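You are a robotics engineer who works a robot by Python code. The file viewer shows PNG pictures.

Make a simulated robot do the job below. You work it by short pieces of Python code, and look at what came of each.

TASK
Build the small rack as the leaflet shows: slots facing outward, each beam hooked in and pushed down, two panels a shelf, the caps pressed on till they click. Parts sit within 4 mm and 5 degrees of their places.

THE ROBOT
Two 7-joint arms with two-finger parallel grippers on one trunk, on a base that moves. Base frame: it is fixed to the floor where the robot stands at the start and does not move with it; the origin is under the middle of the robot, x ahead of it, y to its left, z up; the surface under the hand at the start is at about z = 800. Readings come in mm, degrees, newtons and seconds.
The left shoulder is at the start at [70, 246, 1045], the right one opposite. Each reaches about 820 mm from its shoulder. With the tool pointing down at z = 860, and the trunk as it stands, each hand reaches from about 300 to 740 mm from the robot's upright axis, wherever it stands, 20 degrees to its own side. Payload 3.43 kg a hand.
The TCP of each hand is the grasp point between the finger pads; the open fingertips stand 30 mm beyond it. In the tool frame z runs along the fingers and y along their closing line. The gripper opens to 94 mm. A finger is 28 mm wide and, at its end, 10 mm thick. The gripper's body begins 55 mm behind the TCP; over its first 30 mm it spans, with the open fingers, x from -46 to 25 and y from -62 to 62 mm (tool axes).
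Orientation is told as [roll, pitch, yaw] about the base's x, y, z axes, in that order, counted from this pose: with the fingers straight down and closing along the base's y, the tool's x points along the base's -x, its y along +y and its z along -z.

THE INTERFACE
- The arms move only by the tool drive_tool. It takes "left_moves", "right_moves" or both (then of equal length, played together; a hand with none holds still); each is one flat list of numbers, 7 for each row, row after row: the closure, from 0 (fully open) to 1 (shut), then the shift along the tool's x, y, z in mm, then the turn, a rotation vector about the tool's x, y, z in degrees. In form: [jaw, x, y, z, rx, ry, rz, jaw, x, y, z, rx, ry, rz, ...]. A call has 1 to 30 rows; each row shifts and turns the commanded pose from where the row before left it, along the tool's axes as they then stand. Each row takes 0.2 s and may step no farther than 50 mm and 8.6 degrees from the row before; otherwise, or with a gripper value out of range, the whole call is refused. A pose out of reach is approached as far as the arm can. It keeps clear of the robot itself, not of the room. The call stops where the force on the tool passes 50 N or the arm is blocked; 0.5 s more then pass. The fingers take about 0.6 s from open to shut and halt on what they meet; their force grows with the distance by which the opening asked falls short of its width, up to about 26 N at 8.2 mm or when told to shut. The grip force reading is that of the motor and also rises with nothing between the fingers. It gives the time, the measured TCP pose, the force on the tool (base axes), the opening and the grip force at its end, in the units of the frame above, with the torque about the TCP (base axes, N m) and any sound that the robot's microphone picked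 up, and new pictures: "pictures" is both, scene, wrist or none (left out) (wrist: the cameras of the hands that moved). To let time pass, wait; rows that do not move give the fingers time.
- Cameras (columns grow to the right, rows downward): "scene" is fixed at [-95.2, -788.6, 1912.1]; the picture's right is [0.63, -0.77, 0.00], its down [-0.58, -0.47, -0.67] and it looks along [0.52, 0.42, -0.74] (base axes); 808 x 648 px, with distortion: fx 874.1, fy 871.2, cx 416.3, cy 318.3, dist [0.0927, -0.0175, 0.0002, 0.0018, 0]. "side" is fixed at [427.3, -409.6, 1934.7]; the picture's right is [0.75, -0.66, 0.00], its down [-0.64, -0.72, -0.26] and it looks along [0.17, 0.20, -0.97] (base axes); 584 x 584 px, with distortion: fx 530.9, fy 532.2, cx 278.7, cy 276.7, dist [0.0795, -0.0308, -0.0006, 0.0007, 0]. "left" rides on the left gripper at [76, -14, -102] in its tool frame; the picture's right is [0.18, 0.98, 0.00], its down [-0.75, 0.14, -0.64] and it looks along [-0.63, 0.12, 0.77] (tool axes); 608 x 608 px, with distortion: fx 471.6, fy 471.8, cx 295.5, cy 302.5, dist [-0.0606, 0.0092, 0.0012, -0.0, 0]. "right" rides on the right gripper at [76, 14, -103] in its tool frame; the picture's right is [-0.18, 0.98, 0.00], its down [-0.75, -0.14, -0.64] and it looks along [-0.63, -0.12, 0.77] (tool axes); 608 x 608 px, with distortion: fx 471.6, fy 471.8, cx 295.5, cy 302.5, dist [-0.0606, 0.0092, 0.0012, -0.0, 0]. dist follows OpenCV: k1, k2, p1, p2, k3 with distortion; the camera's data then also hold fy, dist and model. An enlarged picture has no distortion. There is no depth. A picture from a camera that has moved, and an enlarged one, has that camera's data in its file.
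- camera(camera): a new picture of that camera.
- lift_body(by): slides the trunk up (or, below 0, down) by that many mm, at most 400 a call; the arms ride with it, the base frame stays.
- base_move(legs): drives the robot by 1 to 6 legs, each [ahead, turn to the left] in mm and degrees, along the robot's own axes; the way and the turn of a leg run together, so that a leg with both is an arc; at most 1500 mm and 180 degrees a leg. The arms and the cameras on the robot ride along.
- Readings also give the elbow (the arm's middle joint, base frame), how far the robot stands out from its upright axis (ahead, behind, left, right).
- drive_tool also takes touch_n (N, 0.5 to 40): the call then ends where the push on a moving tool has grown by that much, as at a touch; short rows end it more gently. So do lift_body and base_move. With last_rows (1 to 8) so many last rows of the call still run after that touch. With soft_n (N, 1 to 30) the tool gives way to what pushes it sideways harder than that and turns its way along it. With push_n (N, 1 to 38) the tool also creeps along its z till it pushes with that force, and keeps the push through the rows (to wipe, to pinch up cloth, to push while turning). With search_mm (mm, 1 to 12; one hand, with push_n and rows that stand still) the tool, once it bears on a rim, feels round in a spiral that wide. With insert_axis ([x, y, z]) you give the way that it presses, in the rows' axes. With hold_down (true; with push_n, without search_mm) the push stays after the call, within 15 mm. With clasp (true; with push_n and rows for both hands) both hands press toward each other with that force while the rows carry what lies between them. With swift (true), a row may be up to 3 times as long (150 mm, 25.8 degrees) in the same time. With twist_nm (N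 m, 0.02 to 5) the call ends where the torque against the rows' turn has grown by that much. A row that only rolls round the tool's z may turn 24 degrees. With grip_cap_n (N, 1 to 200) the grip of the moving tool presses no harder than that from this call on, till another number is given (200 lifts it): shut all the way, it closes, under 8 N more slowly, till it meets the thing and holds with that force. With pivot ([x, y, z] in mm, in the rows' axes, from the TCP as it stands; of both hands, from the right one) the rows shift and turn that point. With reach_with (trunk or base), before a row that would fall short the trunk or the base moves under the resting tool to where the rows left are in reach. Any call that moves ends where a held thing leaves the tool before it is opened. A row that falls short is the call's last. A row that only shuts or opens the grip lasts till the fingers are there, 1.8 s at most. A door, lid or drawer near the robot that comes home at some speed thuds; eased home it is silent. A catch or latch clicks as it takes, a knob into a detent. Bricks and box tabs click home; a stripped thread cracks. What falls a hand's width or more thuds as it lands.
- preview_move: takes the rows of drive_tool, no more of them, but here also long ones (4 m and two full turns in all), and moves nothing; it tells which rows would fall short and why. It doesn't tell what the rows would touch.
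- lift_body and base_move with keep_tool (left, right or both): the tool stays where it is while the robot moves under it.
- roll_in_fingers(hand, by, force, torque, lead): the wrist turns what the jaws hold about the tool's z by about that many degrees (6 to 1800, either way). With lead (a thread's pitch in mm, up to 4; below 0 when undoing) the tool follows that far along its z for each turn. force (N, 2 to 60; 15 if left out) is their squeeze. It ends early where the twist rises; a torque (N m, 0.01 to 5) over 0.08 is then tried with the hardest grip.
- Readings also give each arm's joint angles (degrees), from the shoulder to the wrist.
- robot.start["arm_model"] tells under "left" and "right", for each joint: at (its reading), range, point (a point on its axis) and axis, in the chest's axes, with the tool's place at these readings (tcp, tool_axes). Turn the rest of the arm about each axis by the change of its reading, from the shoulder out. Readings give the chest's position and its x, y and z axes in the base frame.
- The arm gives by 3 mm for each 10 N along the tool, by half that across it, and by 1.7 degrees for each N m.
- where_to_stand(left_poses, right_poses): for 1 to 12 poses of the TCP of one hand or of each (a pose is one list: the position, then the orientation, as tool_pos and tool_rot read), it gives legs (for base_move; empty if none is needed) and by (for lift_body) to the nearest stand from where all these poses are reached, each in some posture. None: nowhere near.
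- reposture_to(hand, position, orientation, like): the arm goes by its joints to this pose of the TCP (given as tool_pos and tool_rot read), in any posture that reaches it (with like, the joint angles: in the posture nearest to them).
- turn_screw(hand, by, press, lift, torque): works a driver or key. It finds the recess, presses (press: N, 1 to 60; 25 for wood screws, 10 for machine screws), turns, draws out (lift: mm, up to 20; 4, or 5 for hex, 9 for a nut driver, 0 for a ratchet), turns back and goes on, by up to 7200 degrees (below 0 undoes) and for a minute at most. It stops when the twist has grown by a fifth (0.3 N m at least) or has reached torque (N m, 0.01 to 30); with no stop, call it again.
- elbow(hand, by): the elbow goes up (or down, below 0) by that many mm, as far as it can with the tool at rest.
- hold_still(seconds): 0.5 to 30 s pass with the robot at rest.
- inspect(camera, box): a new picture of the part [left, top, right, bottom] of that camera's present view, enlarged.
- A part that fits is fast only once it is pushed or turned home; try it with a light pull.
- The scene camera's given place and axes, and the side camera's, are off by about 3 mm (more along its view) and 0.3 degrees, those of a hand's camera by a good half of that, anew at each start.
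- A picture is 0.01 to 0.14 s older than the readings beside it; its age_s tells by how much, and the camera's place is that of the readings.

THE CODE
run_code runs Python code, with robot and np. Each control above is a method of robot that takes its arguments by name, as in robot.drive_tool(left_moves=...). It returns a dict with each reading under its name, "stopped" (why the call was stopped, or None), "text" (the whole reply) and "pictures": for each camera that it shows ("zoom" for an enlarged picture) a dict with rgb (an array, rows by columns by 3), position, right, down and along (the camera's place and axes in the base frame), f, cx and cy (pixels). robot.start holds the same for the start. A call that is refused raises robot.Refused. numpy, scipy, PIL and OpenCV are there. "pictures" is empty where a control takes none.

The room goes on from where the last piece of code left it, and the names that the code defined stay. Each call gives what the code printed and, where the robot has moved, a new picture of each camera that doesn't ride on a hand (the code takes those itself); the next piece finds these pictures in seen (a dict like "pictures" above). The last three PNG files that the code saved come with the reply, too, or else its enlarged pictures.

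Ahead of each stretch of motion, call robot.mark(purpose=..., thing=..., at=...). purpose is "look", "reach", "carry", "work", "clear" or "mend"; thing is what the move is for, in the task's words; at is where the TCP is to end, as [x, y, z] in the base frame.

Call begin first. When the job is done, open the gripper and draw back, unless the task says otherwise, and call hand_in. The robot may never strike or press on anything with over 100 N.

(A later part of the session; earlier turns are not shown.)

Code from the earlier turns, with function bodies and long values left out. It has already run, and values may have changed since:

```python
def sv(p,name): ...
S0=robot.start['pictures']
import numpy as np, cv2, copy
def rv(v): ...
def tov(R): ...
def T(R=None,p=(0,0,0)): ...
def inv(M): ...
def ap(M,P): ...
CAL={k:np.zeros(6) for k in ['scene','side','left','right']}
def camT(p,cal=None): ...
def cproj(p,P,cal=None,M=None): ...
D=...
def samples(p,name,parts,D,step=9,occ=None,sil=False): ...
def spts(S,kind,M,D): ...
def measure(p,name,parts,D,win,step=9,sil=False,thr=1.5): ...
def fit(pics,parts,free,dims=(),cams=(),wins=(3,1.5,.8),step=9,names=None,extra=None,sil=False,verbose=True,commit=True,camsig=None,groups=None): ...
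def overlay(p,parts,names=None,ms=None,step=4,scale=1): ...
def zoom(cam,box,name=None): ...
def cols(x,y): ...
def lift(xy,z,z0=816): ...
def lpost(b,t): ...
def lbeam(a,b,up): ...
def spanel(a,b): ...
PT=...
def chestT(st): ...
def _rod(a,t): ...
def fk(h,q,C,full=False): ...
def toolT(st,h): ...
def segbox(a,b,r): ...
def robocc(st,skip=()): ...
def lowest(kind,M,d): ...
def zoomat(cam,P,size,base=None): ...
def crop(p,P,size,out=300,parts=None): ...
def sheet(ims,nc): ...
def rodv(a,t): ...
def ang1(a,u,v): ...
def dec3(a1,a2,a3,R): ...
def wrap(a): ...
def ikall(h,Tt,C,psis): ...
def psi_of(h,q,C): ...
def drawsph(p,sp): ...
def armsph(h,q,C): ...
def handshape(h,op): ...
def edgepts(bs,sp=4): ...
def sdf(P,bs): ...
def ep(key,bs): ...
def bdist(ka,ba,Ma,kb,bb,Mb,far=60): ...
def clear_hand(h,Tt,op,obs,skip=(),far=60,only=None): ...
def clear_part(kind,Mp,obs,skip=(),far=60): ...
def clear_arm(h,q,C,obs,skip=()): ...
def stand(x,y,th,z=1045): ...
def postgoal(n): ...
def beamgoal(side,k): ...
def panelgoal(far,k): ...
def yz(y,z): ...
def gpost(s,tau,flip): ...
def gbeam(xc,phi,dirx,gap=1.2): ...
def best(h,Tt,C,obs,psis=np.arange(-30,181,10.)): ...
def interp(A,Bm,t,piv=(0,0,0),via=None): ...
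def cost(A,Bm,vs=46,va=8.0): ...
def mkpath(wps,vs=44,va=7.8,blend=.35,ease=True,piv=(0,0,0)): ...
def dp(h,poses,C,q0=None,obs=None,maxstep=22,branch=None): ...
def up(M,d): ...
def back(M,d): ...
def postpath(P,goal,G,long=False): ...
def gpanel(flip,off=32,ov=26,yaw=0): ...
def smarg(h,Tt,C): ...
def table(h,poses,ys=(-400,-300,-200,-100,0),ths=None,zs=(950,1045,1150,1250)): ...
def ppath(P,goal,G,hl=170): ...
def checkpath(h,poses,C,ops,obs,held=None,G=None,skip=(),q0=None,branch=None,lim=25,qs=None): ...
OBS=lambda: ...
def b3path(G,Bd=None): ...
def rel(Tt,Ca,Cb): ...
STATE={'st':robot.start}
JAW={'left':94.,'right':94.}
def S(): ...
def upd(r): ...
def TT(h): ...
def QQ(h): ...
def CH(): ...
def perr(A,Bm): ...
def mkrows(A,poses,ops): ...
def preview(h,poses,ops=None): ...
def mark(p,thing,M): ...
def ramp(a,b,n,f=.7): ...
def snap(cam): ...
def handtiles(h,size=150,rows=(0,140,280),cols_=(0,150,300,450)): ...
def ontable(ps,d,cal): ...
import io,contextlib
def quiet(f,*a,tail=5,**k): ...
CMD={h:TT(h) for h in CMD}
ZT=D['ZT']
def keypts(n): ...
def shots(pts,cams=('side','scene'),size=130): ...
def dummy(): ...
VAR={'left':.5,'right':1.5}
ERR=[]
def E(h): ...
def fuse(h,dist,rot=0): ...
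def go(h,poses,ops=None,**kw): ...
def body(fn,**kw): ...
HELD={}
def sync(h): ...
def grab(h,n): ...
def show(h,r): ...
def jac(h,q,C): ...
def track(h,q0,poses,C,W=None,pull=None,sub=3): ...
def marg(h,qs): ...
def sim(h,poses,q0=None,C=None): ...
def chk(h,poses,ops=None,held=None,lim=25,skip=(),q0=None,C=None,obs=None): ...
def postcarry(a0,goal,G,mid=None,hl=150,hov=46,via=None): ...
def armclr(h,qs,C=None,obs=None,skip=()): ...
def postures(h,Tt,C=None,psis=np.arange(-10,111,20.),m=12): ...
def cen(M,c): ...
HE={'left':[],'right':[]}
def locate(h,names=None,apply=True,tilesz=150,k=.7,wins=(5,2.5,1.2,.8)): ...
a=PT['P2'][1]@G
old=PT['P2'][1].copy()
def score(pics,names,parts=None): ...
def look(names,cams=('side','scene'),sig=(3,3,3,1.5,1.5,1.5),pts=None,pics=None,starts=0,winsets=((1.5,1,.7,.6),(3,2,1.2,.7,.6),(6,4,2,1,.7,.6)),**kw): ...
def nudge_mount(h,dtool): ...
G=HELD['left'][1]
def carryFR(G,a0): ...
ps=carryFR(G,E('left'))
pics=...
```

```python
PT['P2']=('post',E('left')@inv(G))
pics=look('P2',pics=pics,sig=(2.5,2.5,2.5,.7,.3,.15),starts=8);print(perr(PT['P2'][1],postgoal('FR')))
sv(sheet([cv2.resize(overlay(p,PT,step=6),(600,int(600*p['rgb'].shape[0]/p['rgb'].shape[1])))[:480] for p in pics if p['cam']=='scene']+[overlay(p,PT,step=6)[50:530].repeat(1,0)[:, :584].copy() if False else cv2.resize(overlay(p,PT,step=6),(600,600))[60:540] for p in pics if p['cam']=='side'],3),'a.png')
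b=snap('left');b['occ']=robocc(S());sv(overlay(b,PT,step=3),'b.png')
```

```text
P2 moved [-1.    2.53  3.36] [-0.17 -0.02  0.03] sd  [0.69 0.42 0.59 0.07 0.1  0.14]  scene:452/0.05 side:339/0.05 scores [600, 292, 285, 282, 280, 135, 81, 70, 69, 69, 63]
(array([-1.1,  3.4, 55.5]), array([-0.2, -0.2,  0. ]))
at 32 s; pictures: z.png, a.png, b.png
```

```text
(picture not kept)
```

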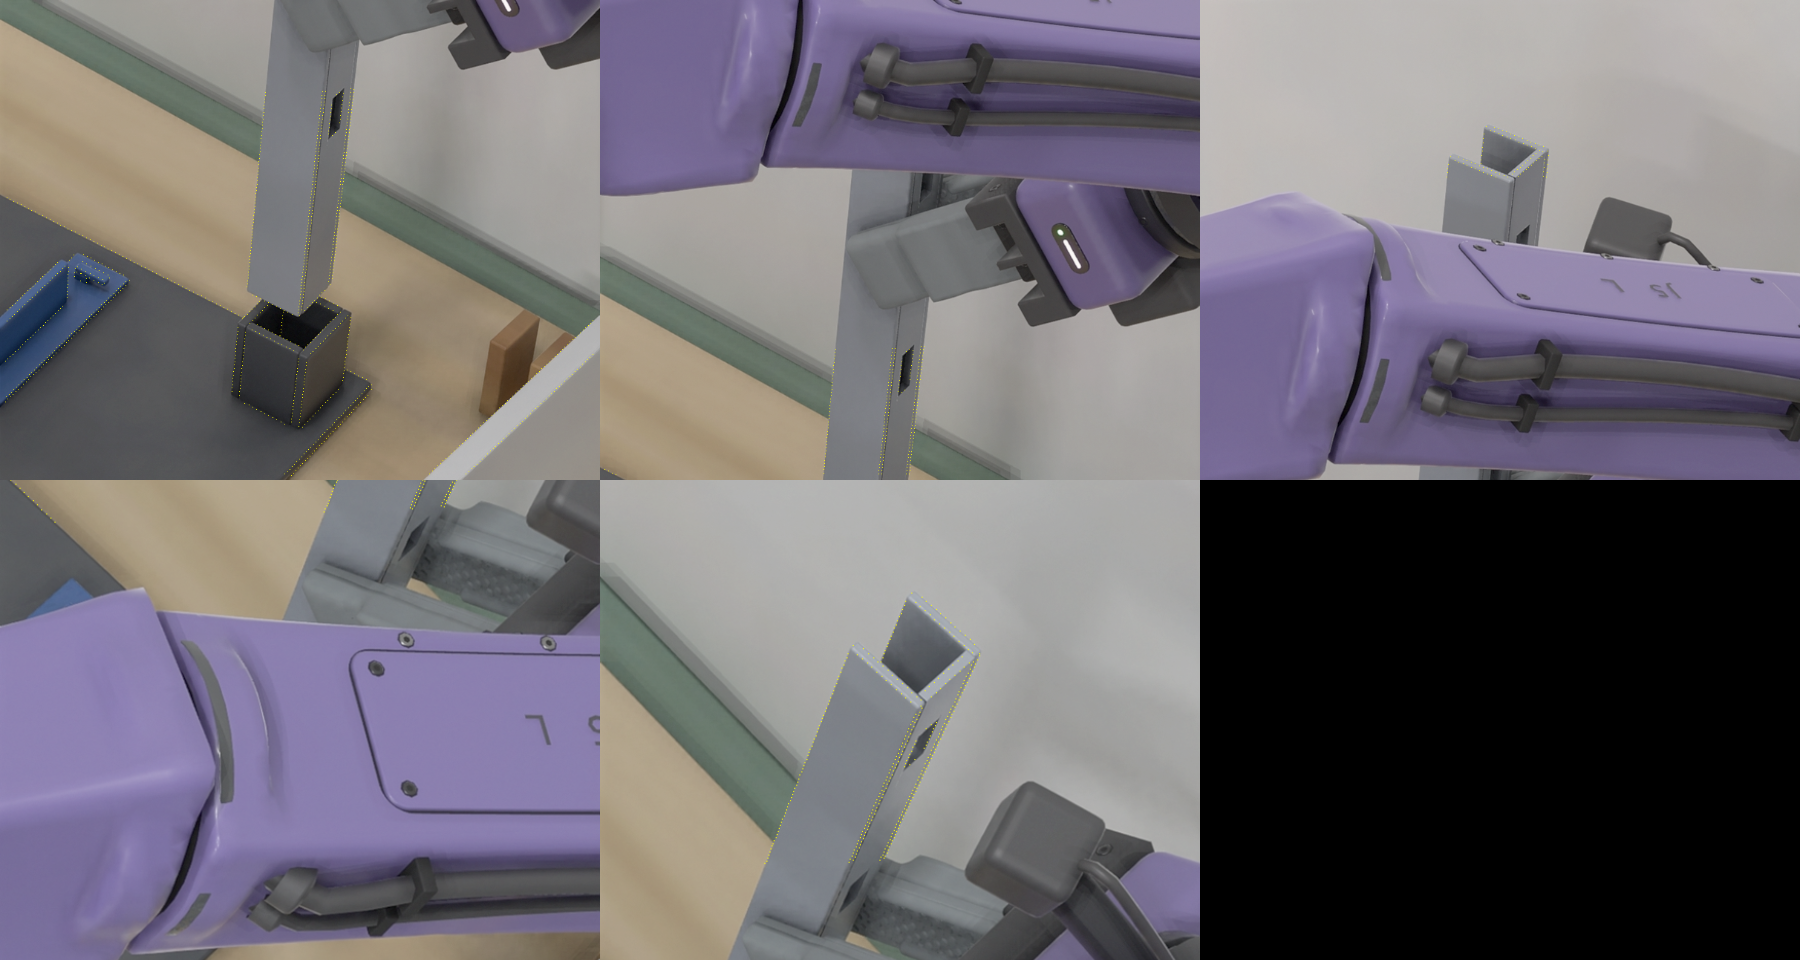

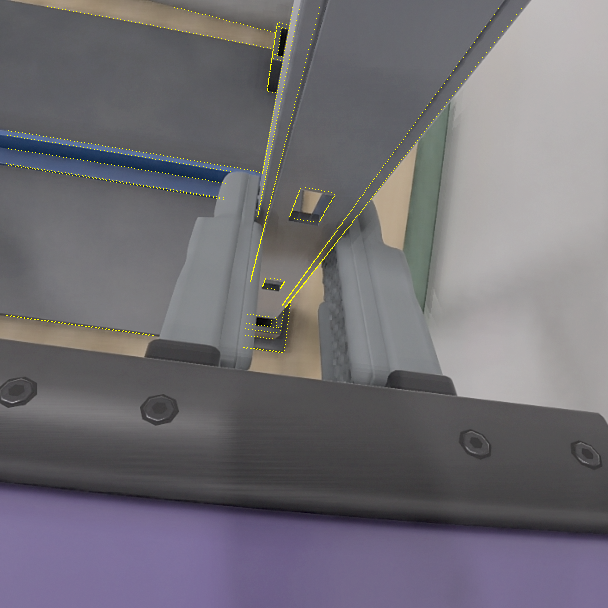

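```python
def tmpcam(h,ts):
    CAL['tmp']=CAL[h].copy()
    for p in ts:p['cam']='tmp'
    Cn=camT(ts[0],{'tmp':np.zeros(6)});mount=inv(TT(h))@Cn;mc=mount@T(rv(CAL[h][3:]),CAL[h][:3]);d=inv(Cn)@CMD[h]@mc;CAL['tmp']=np.r_[d[:3,3],tov(d[:3,:3])]
    return mc
def joint(h,n,pics,refs,extra_pts=(),sig=(1.5,1.5,1.5,.5,.5,.3)):
    ts=handtiles(h)+shots(extra_pts,(h,),50) if len(extra_pts) else handtiles(h)
    mc=tmpcam(h,ts)
    with contextlib.redirect_stdout(io.StringIO()):
        fit(ts,PT,{},names=refs,cams=['tmp'],wins=(5,3,1.5,.8),camsig=[4,4,4,.4,.4,.4])
    for p in pics:p['only']=[n]
    fit(pics+ts,PT,{n:list(sig)},names=[n]+refs,cams=['tmp'],wins=(1.5,1,.6),camsig=[4,4,4,.4,.4,.4],step=12)
    for p in pics:p.pop('only')
    Tm=camT(ts[0])@inv(mc);print('tool seen-tracked',*[np.array2string(v,precision=2) for v in perr(Tm,CMD[h])],'part in tool',np.array2string((inv(PT[n][1])@Tm)[:3,3],precision=2))
    if h in HELD:grab(h,n)
    dummy();return ts
P=ap(postgoal('FR'),[0,0,45])
ts=joint('left','P2',pics,['base','B3'],[P]);print([np.array2string(v,precision=2) for v in perr(PT['P2'][1],postgoal('FR'))])
sv(crop(ts[-1],P,70,700,PT),'a.png')
```

```text
Traceback (most recent call last):
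  File "code48", line 19, in <module>
    ts=joint('left','P2',pics,['base','B3'],[P]);print([np.array2string(v,precision=2) for v in perr(PT['P2'][1],postgoal('FR'))])
  File "code48", line 8, in joint
    ts=handtiles(h)+shots(extra_pts,(h,),50) if len(extra_pts) else handtiles(h)
                    ~~~~~^^^^^^^^^^^^^^^^^^^
  File "code35", line 15, in shots
    u=cproj(b,P)[0]
      ~~~~~^^^^^
KeyError: 'cam'
at 32 s; pictures: 222_zoom.png, 223_zoom.png, 224_zoom.png
```

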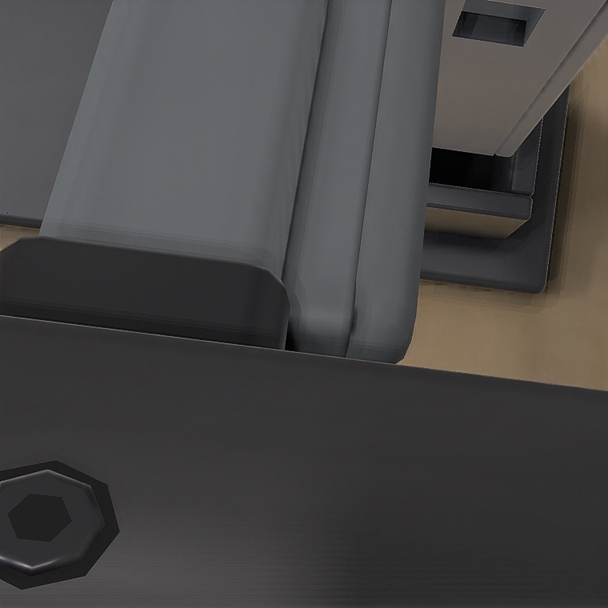

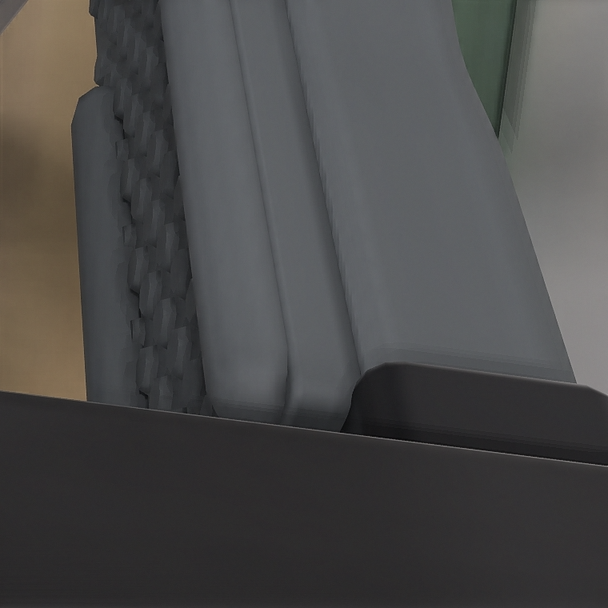

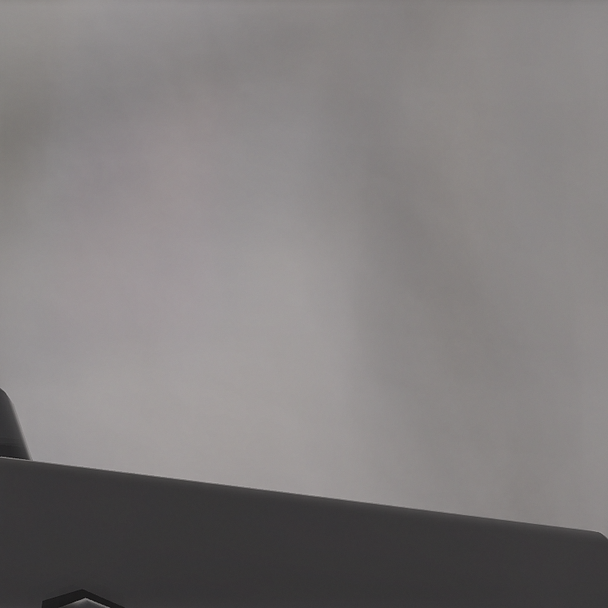

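```python
S0={c:S0[c] for c in('scene','side')}
def flat(n,z):
    k,M=PT[n];x=M[:3,0].copy();x[2]=0;PT[n]=(k,T(cols(x,[0,0,-1]),[M[0,3],M[1,3],z]))
flat('B3',ZT+5+2.4);look('B3',sig=(2,2,0,0,0,1))
ts=joint('left','P2',pics,['base','B3'],[P]);print([np.array2string(v,precision=2) for v in perr(PT['P2'][1],postgoal('FR'))])
sv(crop(ts[-1],P,70,700,PT),'a.png')
```

```text
B3 moved [0.87 0.77 0.  ] [0.   0.   0.07] sd  [0.17 0.06 0.04]  scene:1072/0.16 scores [730, 730, 729]
P2 [ 850.  -224.7  872.7] moved [-1.18 -0.65  0.16 -0.12  0.21  0.18] sd [0.23 0.18 0.45 0.04 0.07 0.19]  scene:452/0.06 side:336/0.04 tmp:1580/0.16
base [ 708.8 -132.6  812.1] moved [] sd []  tmp:470/0.11
B3 [ 709.8 -134.4  819.5] moved [] sd []  tmp:370/0.12
tmp [-0.64  2.18  0.12  0.13  0.32 -0.08]
tool seen-tracked [-1.53  1.34 -0.06] [ 0.16 -0.22 -0.1 ] part in tool [  0.03  23.87 164.12]
['[-2.26  2.74 55.68]', '[-0.29  0.02  0.19]']
at 32 s; pictures: z.png, a.png
```

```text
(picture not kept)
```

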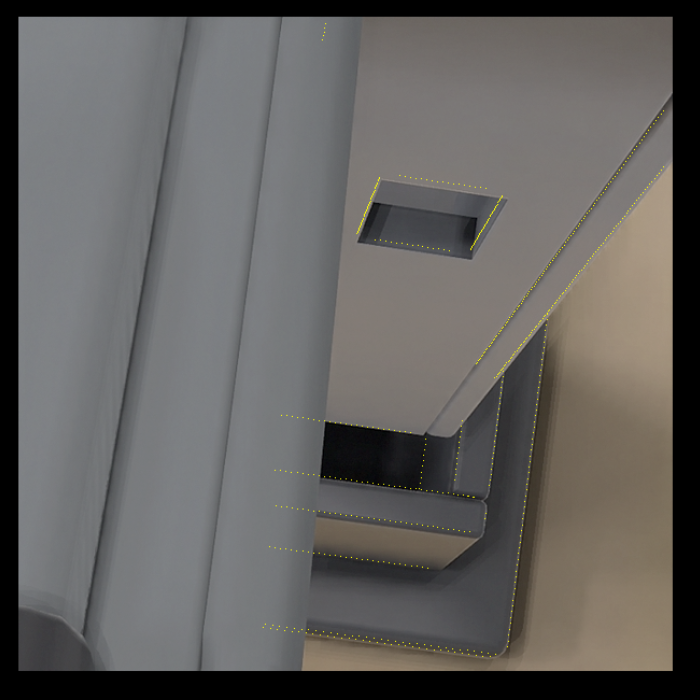

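```python
G=HELD['left'][1];gl=postgoal('FR')
mark('work','post into the far right socket',gl@G)
ps=[up(gl,[0,0,z])@G for z in(50,45,42,39,35,28,20,12,6,2,-1)]
r=go('left',ps,touch_n=5);sync('left');print(perr(PT['P2'][1],gl))
P=ap(gl,[0,0,40]);sv(sheet([crop(p,P,70,600) for p in shots([P],('scene','left'),60)],2),'a.png')
```

```text
t 33.8 left stop: stopped in row 6 (left hand): the force on the tool changed by as much as was asked; the commanded pose now lies on the row's line, as far along as the tool got pos [ 854.6 -250.  1021.4] F [-0.6 -0.8 -1.6] M [-0.09 -0.01  0.02] op 23.5 grip 26.2 q [ 111.   32.    7.   37.  -12. -130.   -6.] psi 18
   >> stopped in row 6 (left hand): the force on the tool changed by as much as was asked; the commanded pose now lies on the row's line, as far along as the tool got
   err [-0.1  2.6 41.2] [-0.39  0.18  0.25]
(array([-0.7,  1.5, 40. ]), array([-0.4,  0.2,  0.2]))
at 34 s; pictures: scene, side, a.png
```

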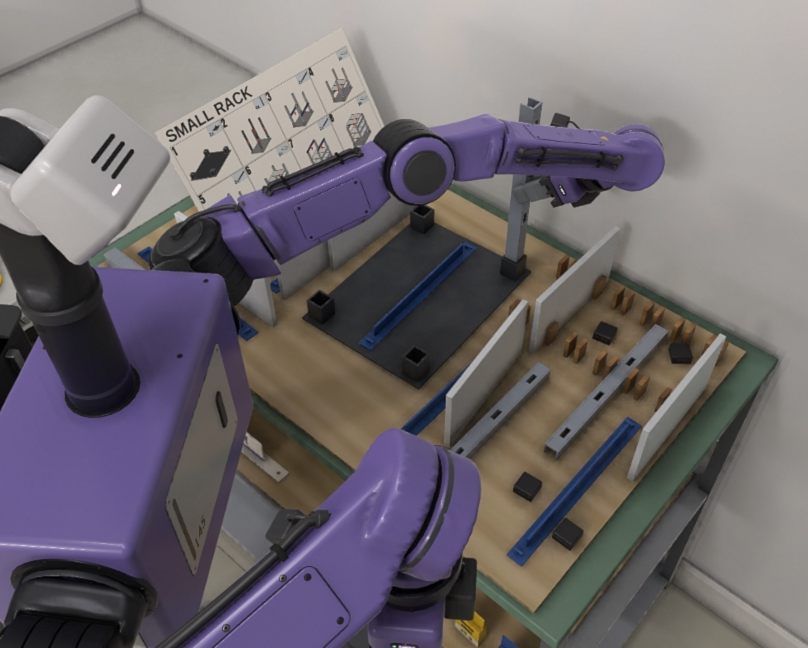

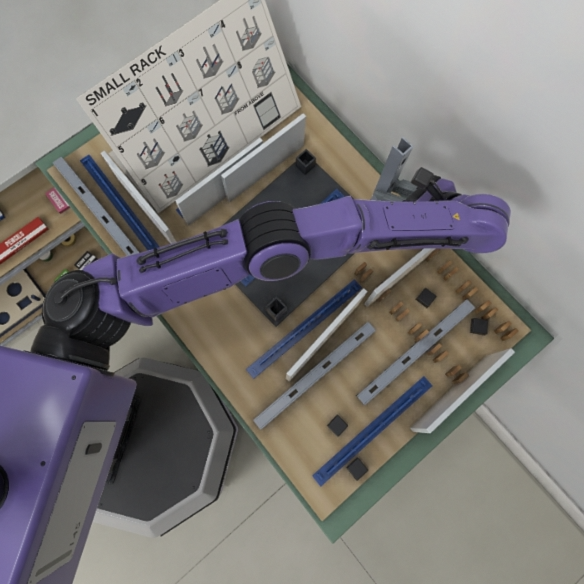

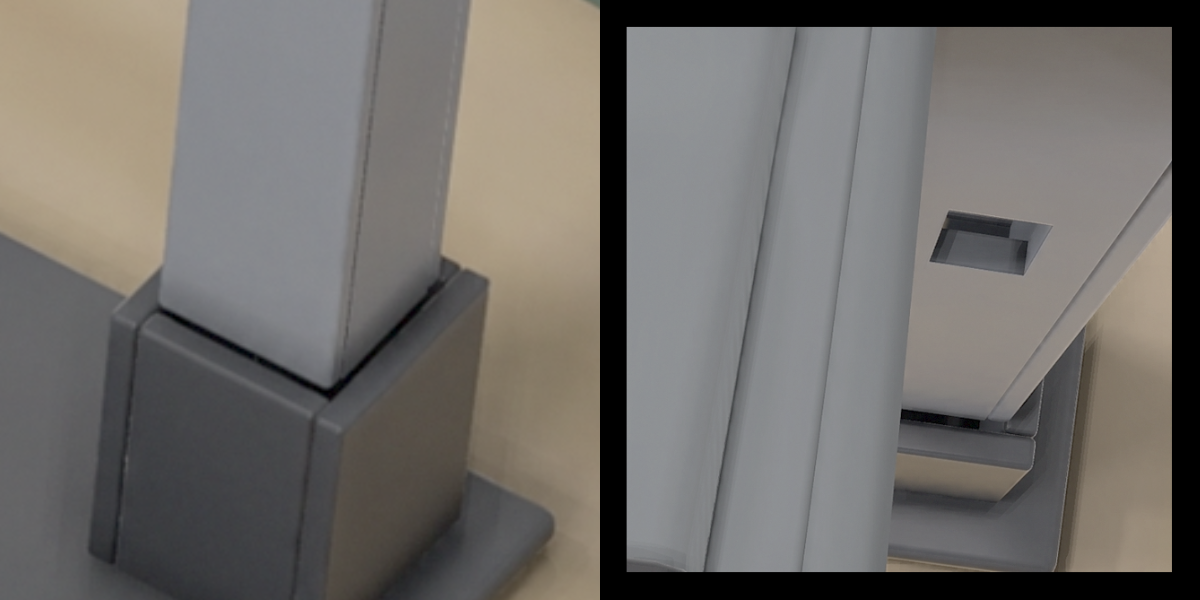

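```python
D.update(pw=23.85,pd=23.8)
pe=lambda A,Bm:' '.join(np.array2string(v,precision=2) for v in perr(A,Bm))
PT['P2']=('post',up(gl,[1,1,40.5]))
pics=look('P2',sig=(1,1,1,.5,.3,.2),starts=3);print(pe(PT['P2'][1],gl))
ts=joint('left','P2',pics,['base','B3'],[P]);print(pe(PT['P2'][1],gl))
sv(sheet([crop(p,P,50,700,PT) for p in [shots([P],('scene',),50)[0],ts[-1]]],2),'a.png')
```

```text
P2 moved [-0.14  0.03 -0.1 ] [-0.15  0.14  0.02] sd  [0.55 0.35 0.55 0.06 0.1  0.18]  scene:424/0.09 side:369/0.21 scores [463, 460, 458, 434, 433, 431]
[ 0.86  1.03 40.4 ] [-0.15  0.14  0.02]
P2 [ 852.4 -226.8  856.7] moved [-0.72 -0.4  -0.75 -0.23  0.29  0.24] sd [0.23 0.19 0.52 0.05 0.08 0.2 ]  scene:419/0.07 side:393/0.31 tmp:1516/0.16
base [ 708.8 -132.6  812.1] moved [] sd []  tmp:339/0.18
B3 [ 709.8 -134.4  819.5] moved [] sd []  tmp:411/0.14
tmp [ 0.09  1.66 -0.82  0.23 -0.06  0.03]
tool seen-tracked [-0.94  0.5   0.72] [ 0.2   0.34 -0.1 ] part in tool [  0.97  23.77 165.26]
[ 0.15  0.63 39.65] [-0.38  0.42  0.26]
at 34 s; pictures: z.png, a.png
```

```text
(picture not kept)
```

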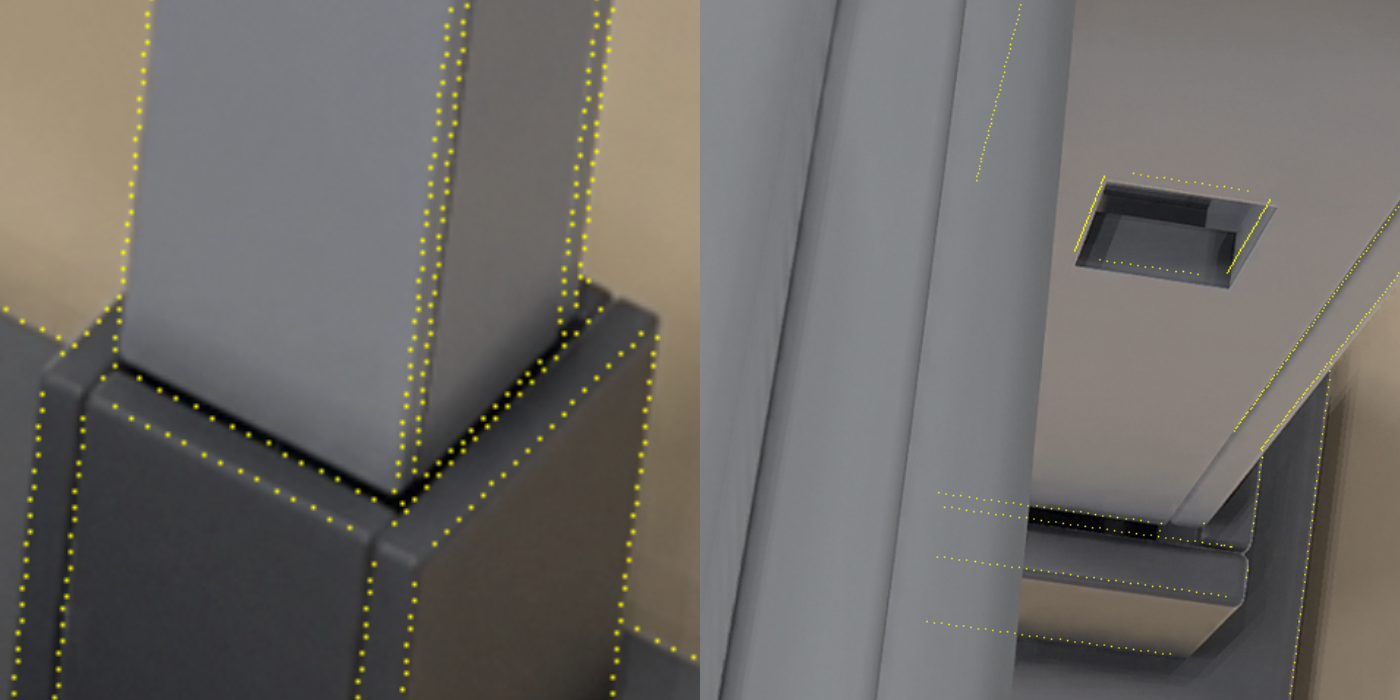

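```python
PT['P2']=('post',T(rv([-.15,.14,0]))@T(gl[:3,:3]));PT['P2'][1][:3,3]=gl[:3,3]+[.75,1.0,40.4];grab('left','P2');G=HELD['left'][1]
ps=[up(gl,[0,0,z])@G for z in(41.2,39,36,30,22,14,7,2,-2)]
r=go('left',ps,touch_n=7);sync('left');print(pe(PT['P2'][1],gl))
pics=look('P2',sig=(1,1,2,.5,.3,.2));print(pe(PT['P2'][1],gl))
sv(sheet([crop(p,P,70,500) for p in shots([P],('scene','left'),60)],2),'a.png')
```

```text
t 36.3 left stop: None pos [ 853.1 -251.5  982.2] F [-0.4 -1.7  1.9] M [-0.11  0.29  0.03] op 23.5 grip 25.7 q [ 105.   31.    8.   35.  -12. -125.   -7.] psi 15
   err [-0.3 -0.1  3.3] [ 0.17 -0.23 -0.06]
[ 0.  0. -2.] [ 0. -0.  0.]
P2 moved [0.12 0.11 2.02] [-0.11  0.    0.01] sd  [0.7  0.43 0.73 0.09 0.16 0.18]  scene:311/0.08 side:414/0.14 scores [455, 444, 367]
[0.12 0.11 0.02] [-0.11  0.    0.01]
at 36 s; pictures: scene, side, z.png, a.png
```

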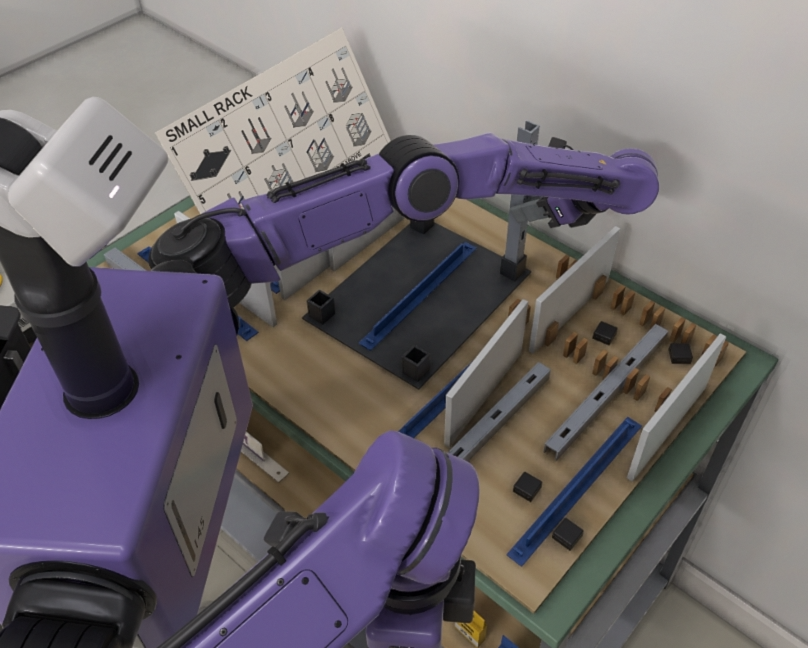

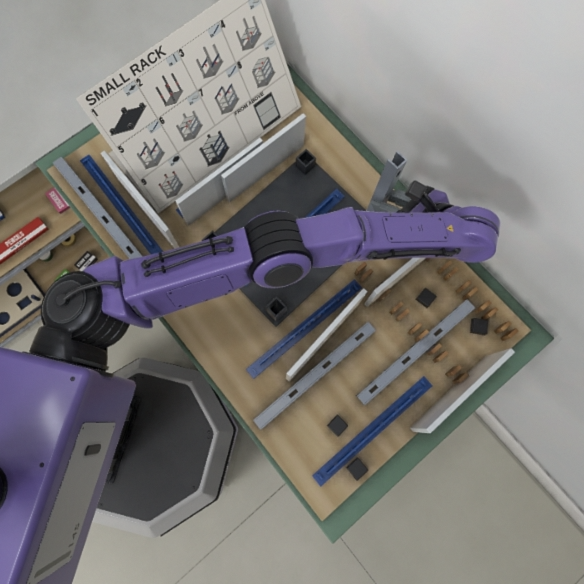

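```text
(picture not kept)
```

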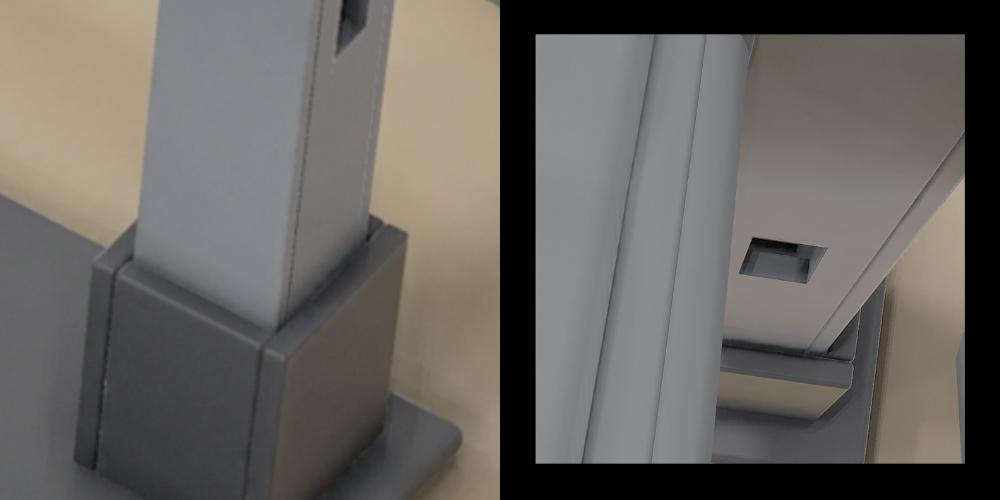

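```python
def carryFL(G,a0):
    A=a0@inv(G);Bm=up(postgoal('FL'),46)
    W=[A,up(A,70),cen(interp(A,Bm,.15),[690,-490,1010]),cen(interp(A,Bm,.45),[640,-370,1100]),cen(interp(A,Bm,.85),[670,-150,1100]),cen(Bm,[810,-50,1085]),up(Bm,35),Bm]
    return mkpath([w@G for w in W],vs=40,va=7.6,ease=([.4,.7],[.6,.3]))
c0=E('left')
for tau,s in[(30,172),(40,175)]:
    G=gpost(s,tau,1);a=PT['P3'][1]@G;pre=up(a,35)
    b1=back(c0,55);m=T(interp(b1,pre,.55)[:3,:3],[770,-430,1050])
    p1=mkpath([c0,b1,m,up(a,100),pre])
    print('==',tau);q1=chk('left',p1+[a],38,held=False)
    q2=chk('left',carryFL(G,a),24,held=('P3',G),q0=q1[-1],lim=40)
```

```text
== 30
rows 18 margin (-140, 'short') maxstep 39 min|q6| 69
  arm-A6 -27.0@17; hand-table 2.1@17; hand-P2 7.0@0; hand-P3 7.1@17; hand-hold 11.8@17; hand-B5 18.6@17
  q first [ 101.2   29.     9.3   26.9   -7.9 -131.    -6.4] last [ 75.1   7.9  70.5  10.8 -82.  -68.9 -91.7] psi [15, -168, -162, -151, -93, -100, -99, -98, -102]
rows 25 margin (-264, 'short') maxstep 136 min|q6| 71
  arm-A6 -12.4@0; part-hold 1.4@0; part-base 5.4@24; hand-hold 11.8@0; part-C4 13.1@0; part-table 15.1@0; hand-table 17.4@0; hand-B5 29.8@0; part-A3 31.2@23; arm-wall 33.2@14; part-B5 37.2@0; part-C3 38.8@0
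  q first [ 76.8   8.   70.9  10.8 -81.1 -70.7 -92.1] last [  96.4   81.7  -53.4    3.   163.4 -147.4  -45.3] psi [-104, -105, -136, -138, 101, 125, 140, 141, 133]
== 40
rows 17 margin (15.4, 'q4@1') maxstep 19 min|q6| 61
  hand-table 2.1@16; hand-P2 7.0@0; hand-P3 7.1@16; hand-hold 14.9@16; hand-B5 18.6@16
  q first [ 100.9   28.9    9.4   26.4   -7.6 -131.4   -6.4] last [112.8  22.7  23.3  87.9 -90.1 -61.3 -36.5] psi [15, 16, 20, 24, 28, 32, 35, 34, 32]
rows 25 margin (0.3, 'q1@24') maxstep 16 min|q6| 62
  part-hold 1.4@0; part-base 5.4@24; part-C4 13.1@0; arm-A1 14.8@17; hand-hold 14.9@0; part-table 15.2@0; hand-table 17.5@0; hand-B5 29.9@0; part-A3 31.2@23; arm-A2 33.9@15; part-B5 37.3@0; part-C3 38.8@0
  q first [115.1  23.4  23.4  89.4 -88.8 -62.2 -37.5] last [ 169.7  117.6   73.2   58.5  -33.4 -151.7  -13. ] psi [33, 38, 47, 72, 118, 140, 148, 152, 155]
at 36 s; pictures: none, as the robot has not moved
```

```python
G=gpost(175,40,1);b=up(postgoal('FL'),20)@G;pss=np.arange(-20,141,16.)
Q,mg,El=ikall('left',b,CH(),pss)
for i in range(len(pss)):
    print(pss[i],[Q[i,k].round() for k in(1,3) if mg[i,k]>0],El[i].round(),clear_arm('left',Q[i,3],CH(),OBS())[0])
a=PT['P3'][1]@G
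def carryFL2(G,a0,f,xy,z=1100,f2=.9):
    A=a0@inv(G);Bm=up(postgoal('FL'),46)
    W=[A,up(A,70),cen(interp(A,Bm,f*.3),[715,-490,1010]),cen(interp(A,Bm,f),[*xy[0],z]),cen(interp(A,Bm,f2),[*xy[1],z]),cen(Bm,[835,-40,1085]),up(Bm,35),Bm]
    return mkpath([w@G for w in W],vs=40,va=7.6,ease=([.4,.7],[.6,.3]))
for q in postures('left',a,psis=np.array([10,35,55,75.])):
  if q[5]<0 and q[1]<90:
    for f,xy in[(.3,[(720,-370),(760,-150)]),(.6,[(720,-370),(760,-150)]),(.45,[(640,-370),(670,-150)]),(.2,[(730,-330),(770,-130)])]:
        qs,m=sim('left',carryFL2(G,a,f,xy),q);print(round(psi_of('left',q,CH())),f,xy,m,qs[-1].round(),round(psi_of('left',qs[-1],CH())),armclr('left',qs))
```

```text
-20.0 [array([ -34.,  124.,  106.,   58.,  102., -117.,  -92.]), array([ 146.,   56.,  -74.,   58.,  102., -117.,  -92.])] [ 579.  -31. 1271.] (72.2, 'leaf')
-4.0 [array([ -19.,  122.,  107.,   58.,   83., -108.,  -93.]), array([ 161.,   58.,  -73.,   58.,   83., -108.,  -93.])] [ 565.   -0. 1278.] (72.2, 'leaf')
12.0 [array([  -3.,  119.,  108.,   58.,   65., -102.,  -90.])] [ 550.   31. 1276.] (72.2, 'leaf')
28.0 [array([ 14., 117., 106.,  58.,  48., -97., -86.])] [ 535.   61. 1264.] (72.3, 'leaf')
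44.0 [array([ 32., 115., 103.,  58.,  32., -96., -79.])] [ 522.   86. 1243.] (72.3, 'leaf')
60.0 [array([ 52., 113.,  98.,  58.,  17., -96., -72.])] [ 513.  105. 1216.] (72.3, 'leaf')
76.0 [array([  74.,  112.,   92.,   58.,    3., -100.,  -63.])] [ 506.  117. 1183.] (72.3, 'leaf')
92.0 [array([  96.,  113.,   85.,   58.,   -9., -105.,  -55.])] [ 504.  120. 1148.] (72.3, 'leaf')
108.0 [array([ 117.,  114.,   80.,   58.,  -20., -113.,  -46.]), array([ -63.,   66., -100.,   58.,  -20., -113.,  -46.])] [ 506.  114. 1114.] (61.2, 'leaf')
124.0 [array([ 137.,  115.,   75.,   58.,  -28., -123.,  -37.]), array([ -43.,   65., -105.,   58.,  -28., -123.,  -37.])] [ 512.  100. 1083.] (58.5, 'leaf')
140.0 [array([ 155.,  118.,   73.,   58.,  -34., -135.,  -28.]), array([ -25.,   62., -107.,   58.,  -34., -135.,  -28.])] [ 521.   78. 1057.] (53.4, 'A1')
10 0.3 [(720, -370), (760, -150)] (0.0, 'q1@12') [ 168.  117.   73.   58.  -33. -150.  -14.] 154 (42.7, 'A1')
10 0.6 [(720, -370), (760, -150)] (0.9, 'q1@13') [ 167.  117.   73.   58.  -33. -149.  -15.] 153 (43.4, 'A1')
10 0.45 [(640, -370), (670, -150)] (0.2, 'q1@9') [ 170.  118.   73.   58.  -33. -151.  -13.] 155 (11.9, 'A1')
10 0.2 [(730, -330), (770, -130)] (0.0, 'q1@12') [ 168.  117.   73.   58.  -33. -150.  -14.] 154 (47.7, 'A1')
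35 0.3 [(720, -370), (760, -150)] (0.4, 'q1@12') [ 168.  117.   73.   58.  -33. -150.  -14.] 154 (42.8, 'A1')
35 0.6 [(720, -370), (760, -150)] (0.3, 'q1@13') [ 167.  117.   73.   58.  -33. -149.  -15.] 153 (43.2, 'A1')
35 0.45 [(640, -370), (670, -150)] (0.1, 'q1@25') [ 170.  118.   73.   58.  -33. -152.  -13.] 155 (11.7, 'A1')
35 0.2 [(730, -330), (770, -130)] (0.3, 'q1@12') [ 168.  117.   73.   58.  -33. -150.  -14.] 154 (47.7, 'A1')
55 0.3 [(720, -370), (760, -150)] (11.5, 'q1@24') [ 159.  116.   75.   58.  -33. -141.  -21.] 145 (51.8, 'A1')
55 0.6 [(720, -370), (760, -150)] (17.9, 'q1@24') [ 152.  115.   76.   58.  -31. -137.  -25.] 139 (58.4, 'A1')
55 0.45 [(640, -370), (670, -150)] (6.7, 'q1@25') [ 163.  117.   74.   58.  -33. -145.  -18.] 149 (20.8, 'A1')
55 0.2 [(730, -330), (770, -130)] (9.6, 'q1@26') [ 160.  116.   74.   58.  -33. -143.  -20.] 147 (54.5, 'A1')
75 0.3 [(720, -370), (760, -150)] (30.0, 'q2@19') [ 126.  113.   82.   58.  -23. -121.  -37.] 118 (64.2, 'leaf')
75 0.6 [(720, -370), (760, -150)] (29.9, 'q2@18') [ 120.  113.   83.   58.  -21. -119.  -40.] 114 (65.1, 'leaf')
75 0.45 [(640, -370), (670, -150)] (19.5, 'q2@18') [ 129.  113.   81.   58.  -24. -123.  -36.] 121 (59.3, 'leaf')
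75 0.2 [(730, -330), (770, -130)] (30.2, 'q4@10') [ 127.  113.   81.   58.  -23. -122.  -37.] 119 (64.1, 'leaf')
at 36 s; pictures: none, as the robot has not moved
```

```python
HELD.pop('left',None)
WP=(0,0,-190)
def aboutw(M,v,d=(0,0,0)):
    w=ap(M,WP);return T(None,w+np.array(d,float))@T(rv(v))@T(None,-w)@M
c0=up(E('left'),1.5);G=gpost(175,40,1);a=PT['P3'][1]@G;pre=up(a,35)
for d in [(0,-12,-8),(0,-20,0)]:
    b1=aboutw(c0,[-12,0,0],d);print(b1[:3,3]-c0[:3,3])
    m=interp(b1,pre,.5,WP);m=up(m,[-10,-25,45])
    p1=mkpath([c0,b1,m,up(a,[0,0,110]),pre],piv=WP)
    q1=chk('left',p1+[a],40,held=False)
p2=carryFL2(G,a,.6,[(720,-370),(760,-150)])
q2=chk('left',p2,24,held=('P3',G),q0=q1[-1],lim=40)
```

```text
[  0.  -40.5 -35.6]
rows 18 margin (30.5, 'q4@1') maxstep 11 min|q6| 59
  hand-A5 -4.6@5; hand-table 2.1@17; hand-P2 7.8@0; hand-P3 8.1@17; hand-hold 14.9@17; hand-B5 17.6@17
  q first [ 103.2   31.1    9.8   32.7  -11.6 -122.8   -8.3] last [113.8  20.2  20.5  87.9 -88.6 -58.6 -36.5] psi [16, 21, 23, 25, 27, 29, 31, 31, 30]
[  0.  -48.5 -27.6]
rows 18 margin (27.5, 'q4@1') maxstep 12 min|q6| 58
  hand-A5 -4.8@7; hand-table 2.1@17; hand-P2 7.7@0; hand-P3 8.1@17; hand-hold 14.9@17; hand-B5 17.6@17
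  q first [ 102.9   30.8    9.9   31.8  -11.  -123.7   -8.2] last [113.9  20.   20.2  87.9 -88.5 -58.3 -36.5] psi [16, 20, 23, 25, 27, 29, 31, 31, 29]
rows 25 margin (0.2, 'q1@13') maxstep 17 min|q6| 59
  part-hold 1.4@0; part-base 5.4@24; part-C4 13.1@0; hand-hold 14.9@0; part-table 15.1@0; hand-table 17.4@0; part-A5 24.1@9; hand-B5 29.8@0; part-A3 31.2@23; part-P2 33.3@14; part-B5 37.2@0; part-C3 38.8@0
  q first [116.3  20.6  20.3  89.4 -87.2 -59.2 -37.6] last [ 167.4  117.3   73.5   58.5  -33.4 -149.2  -14.9] psi [29, 35, 45, 58, 99, 133, 145, 149, 153]
at 36 s; pictures: none, as the robot has not moved
```

```python
b1=aboutw(c0,[-8,0,0],(0,-20,35));print(b1[:3,3]-c0[:3,3])
m=interp(b1,pre,.5,WP);m=T(m[:3,:3],[790,-420,1020])
p1=mkpath([c0,b1,m,up(a,[0,0,115]),pre],piv=WP)
q1=chk('left',p1+[a],40,held=False)
```

```text
[  0.  -38.4  15.9]
rows 17 margin (29.4, 'q4@0') maxstep 9 min|q6| 61
  hand-table 2.1@16; hand-P2 7.5@0; hand-P3 8.1@16; hand-hold 14.9@16; hand-B5 17.6@16
  q first [ 104.4   30.4    9.8   31.4   -9.8 -126.1   -7.5] last [112.9  22.4  23.   87.9 -89.9 -61.  -36.5] psi [17, 22, 25, 28, 31, 33, 35, 33, 32]
at 36 s; pictures: none, as the robot has not moved
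```

```python
if preview('left',p1):
    r=go('left',[up(E('left'),-2),up(E('left'),-3)])
    r=go('left',[c0,c0],[0,42])
    mark('reach','post for the far left socket',a)
    r=go('left',p1,ramp(42,38,len(p1)))
    pics=look('P2',sig=(1,1,1,1,1,1));print(pe(PT['P2'][1],postgoal('FR')))
    Tm=locate('left')
```

```text
preview: every row is in reach
t 37.0 left stop: None pos [ 851.5 -253.   982.7] F [ 0.  -1.7 10.7] M [-0.01  0.13  0.03] op 23.5 grip 26.2 q [ 105.   31.    8.   35.  -12. -125.   -6.] psi 15
   err [-1.9 -1.6  6.8] [ 0.59 -0.72 -0.08]
t 37.9 left stop: None pos [ 854.6 -249.2  974.1] F [-0.1 -0.6 -0.4] M [0.01 0.02 0.  ] op 42.3 grip 0.0 q [ 104.   31.    8.   35.  -13. -124.   -8.] psi 15
   err [ 1.1  2.2 -6.3] [-0.05  0.08 -0.08]
t 41.6 left stop: None pos [ 702.  -491.1  875. ] F [ 0.1 -0.7  0.3] M [ 0.03  0.01 -0.02] op 39.0 grip 0.2 q [117.  25.  24.  91. -88. -63. -39.] psi 34
   err [ 0.8  1.8 -6.3] [-0.14  0.4  -0.1 ]
P2 moved [-0.21 -0.23  0.73] [0.09 0.01 1.91] sd  [0.71 0.33 0.48 0.08 0.17 0.23]  scene:606/0.07 side:869/0.10 scores [1030, 1029, 849]
[-0.1  -0.12  0.74] [-0.02  0.01  1.92]
P1:121/0.22 P3:1258/0.33 B5:12/0.16 A6:130/0.06
seen-tracked [ 1.86 -1.4  -2.27] [ 0.09  0.09 -0.03] seen-read [ 1.49 -2.19  0.57] [ 0.17 -0.14  0.02]
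at 42 s; pictures: scene, side, z.png
```

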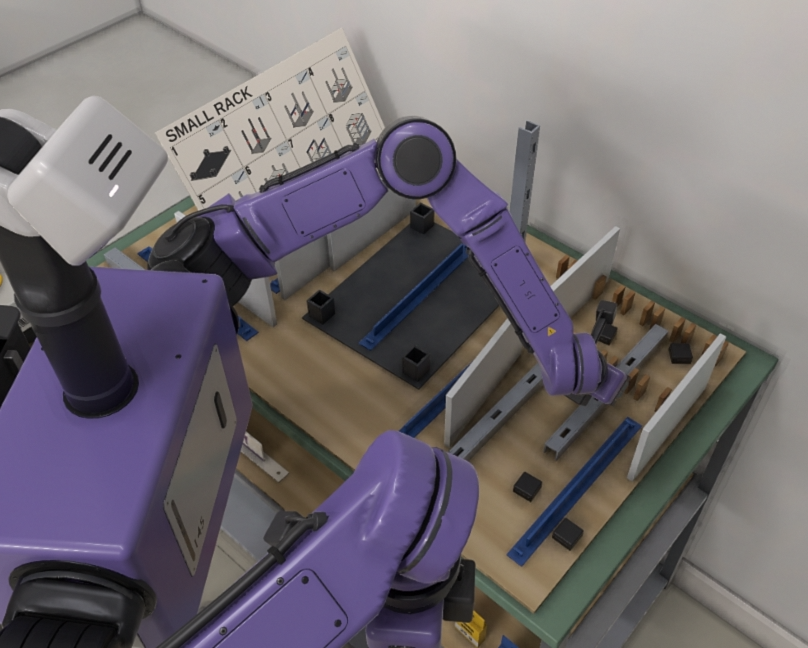

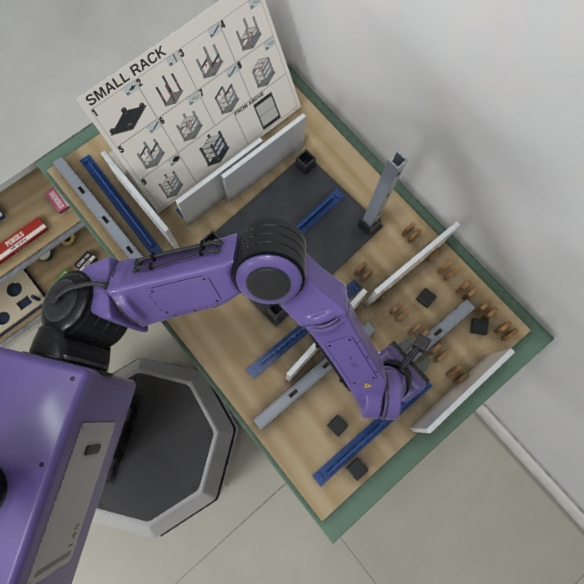

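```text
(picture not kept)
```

```python
def go(h,poses,ops=None,**kw):
    if ops is None:ops=JAW[h]
    ops=list(ops) if np.ndim(ops) else [ops]*len(poses);A0=CMD[h]
    for i in range(0,len(poses),30):
        r=upd(robot.drive_tool(**{h+'_moves':mkrows(CMD[h],poses[i:i+30],ops[i:i+30])},**kw));tgt=poses[i:i+30][-1];JAW[h]=ops[i:i+30][-1]
        e=perr(TT(h),tgt);show(h,r);print('   err',np.array2string(e[0],precision=1),np.array2string(e[1],precision=2));ERR.append((h,e))
        F=np.linalg.norm(S()[h+'_wrist_force'])
        bad=r['stopped'] or np.linalg.norm(e[0])>8+.6*F or 'push_n' in kw or 'soft_n' in kw
        if bad: CMD[h]=TT(h);VAR[h]=1.5;sync(h);r['bad']=True;return r
        CMD[h]=tgt.copy()
    d=np.linalg.norm(A0[:3,3]-tgt[:3,3])
    if d>70 and F<5: fuse(h,d,np.linalg.norm(tov(A0[:3,:3].T@tgt[:3,:3])))
    sync(h);r['bad']=False
    return r
CMD['left']=up(CMD['left'],[0.3,0,-1])
ps=mkpath([E('left'),up(a,[0,0,14]),a],vs=20,ease=([.6],[.6,.3]))
r=go('left',ps+[a],[38]*len(ps)+[0])
pics=look('P3',sig=(1,2,.3,.1,.1,.5));grab('left','P3');G=HELD['left'][1];print(G[:3,3],gpost(175,40,1)[:3,3])
def carryFL2(G,a0,f,xy,z=1100,f2=.9):
    A=a0@inv(G);Bm=up(postgoal('FL'),48)
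    W=[A,up(A,95),cen(interp(A,Bm,f*.3),[715,-490,1010]),cen(interp(A,Bm,f),[*xy[0],z]),cen(interp(A,Bm,f2),[*xy[1],z]),cen(Bm,[835,-40,1085]),up(Bm,35),Bm]
    return mkpath([w@G for w in W],vs=40,va=7.6,ease=([.3,.6],[.6,.3]))
p2=carryFL2(G,E('left'),.6,[(715,-375),(755,-150)],z=1110)
q2=chk('left',p2,lim=40);preview('left',p2)
```

```text
t 43.1 left stop: None pos [ 699.7 -491.2  847.9] F [0.4 0.4 0.1] M [ 0.03 -0.16  0.07] op 23.6 grip 25.8 q [113.  23.  23.  89. -91. -61. -36.] psi 32
   err [-1.5  1.7  1.6] [-0.16 -0.2  -0.1 ]
P3 moved [0.03 0.39 0.01] [-0.03 -0.02 -0.16] sd  [0.25 0.07 0.2  0.1  0.08 0.04]  scene:718/0.13 side:392/0.08 scores [791, 791, 791]
[  0.9  22.5 185.8] [  0.   22.5 185.8]
rows 25 margin (0.1, 'q1@14') maxstep 12 min|q6| 62
  part-hold 0.9@0; part-base 7.4@24; part-table 11.6@0; part-C4 13.6@0; hand-table 14.0@0; hand-hold 14.9@0; hand-B5 28.2@0; part-A5 31.2@9; part-A3 31.2@23; part-B5 37.4@0; part-P2 37.9@14; part-C3 38.3@0
  q first [114.6  22.9  23.1  89.  -89.  -61.8 -37.2] last [ 168.8  117.1   73.1   58.1  -33.2 -150.8  -13.6] psi [32, 37, 47, 60, 94, 131, 145, 149, 154]
preview: every row is in reach
at 43 s; pictures: scene, side, z.png
```

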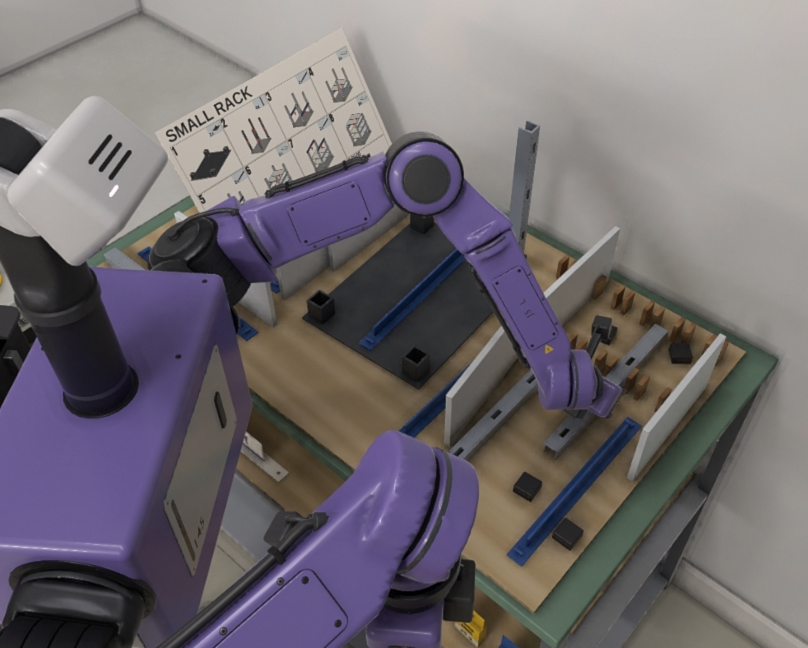

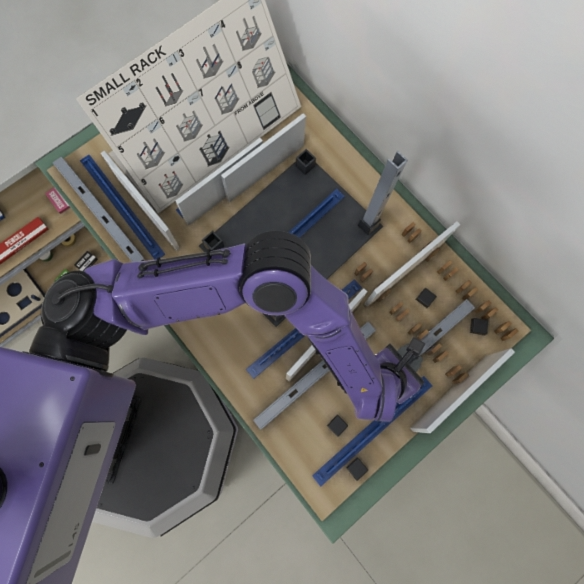

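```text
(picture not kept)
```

```python
gl=postgoal('FL');mark('carry','post for the far left socket',gl@G)
r=go('left',p2)
pics=look('P3',sig=(2.5,2.5,2.5,.7,.3,.15),starts=8);print(pe(PT['P3'][1],gl))
P=ap(gl,[0,0,42]);sv(sheet([crop(p,P,70,500,PT) for p in shots([P],size=60)],2),'a.png')
```

```text
t 48.8 left stop: None pos [ 845.2   -0.3 1051.7] F [-1.4  0.3 -1.7] M [0.02 0.   0.  ] op 23.6 grip 25.8 q [ 149.  114.   77.   57.  -29. -136.  -26.] psi 137
   err [0.  4.7 0.8] [-0.19  0.09 -0.05]
P3 moved [ 2.1  -3.1  -1.79] [-0.51  0.2   0.18] sd  [0.41 0.37 0.61 0.09 0.1  0.13]  scene:715/0.14 side:866/0.13 scores [920, 907, 907, 415, 405, 377, 370, 362, 252, 225, 104]
[ 1.94 -1.29 46.61] [-0.61  0.25  0.16]
at 49 s; pictures: scene, side, z.png, a.png
```

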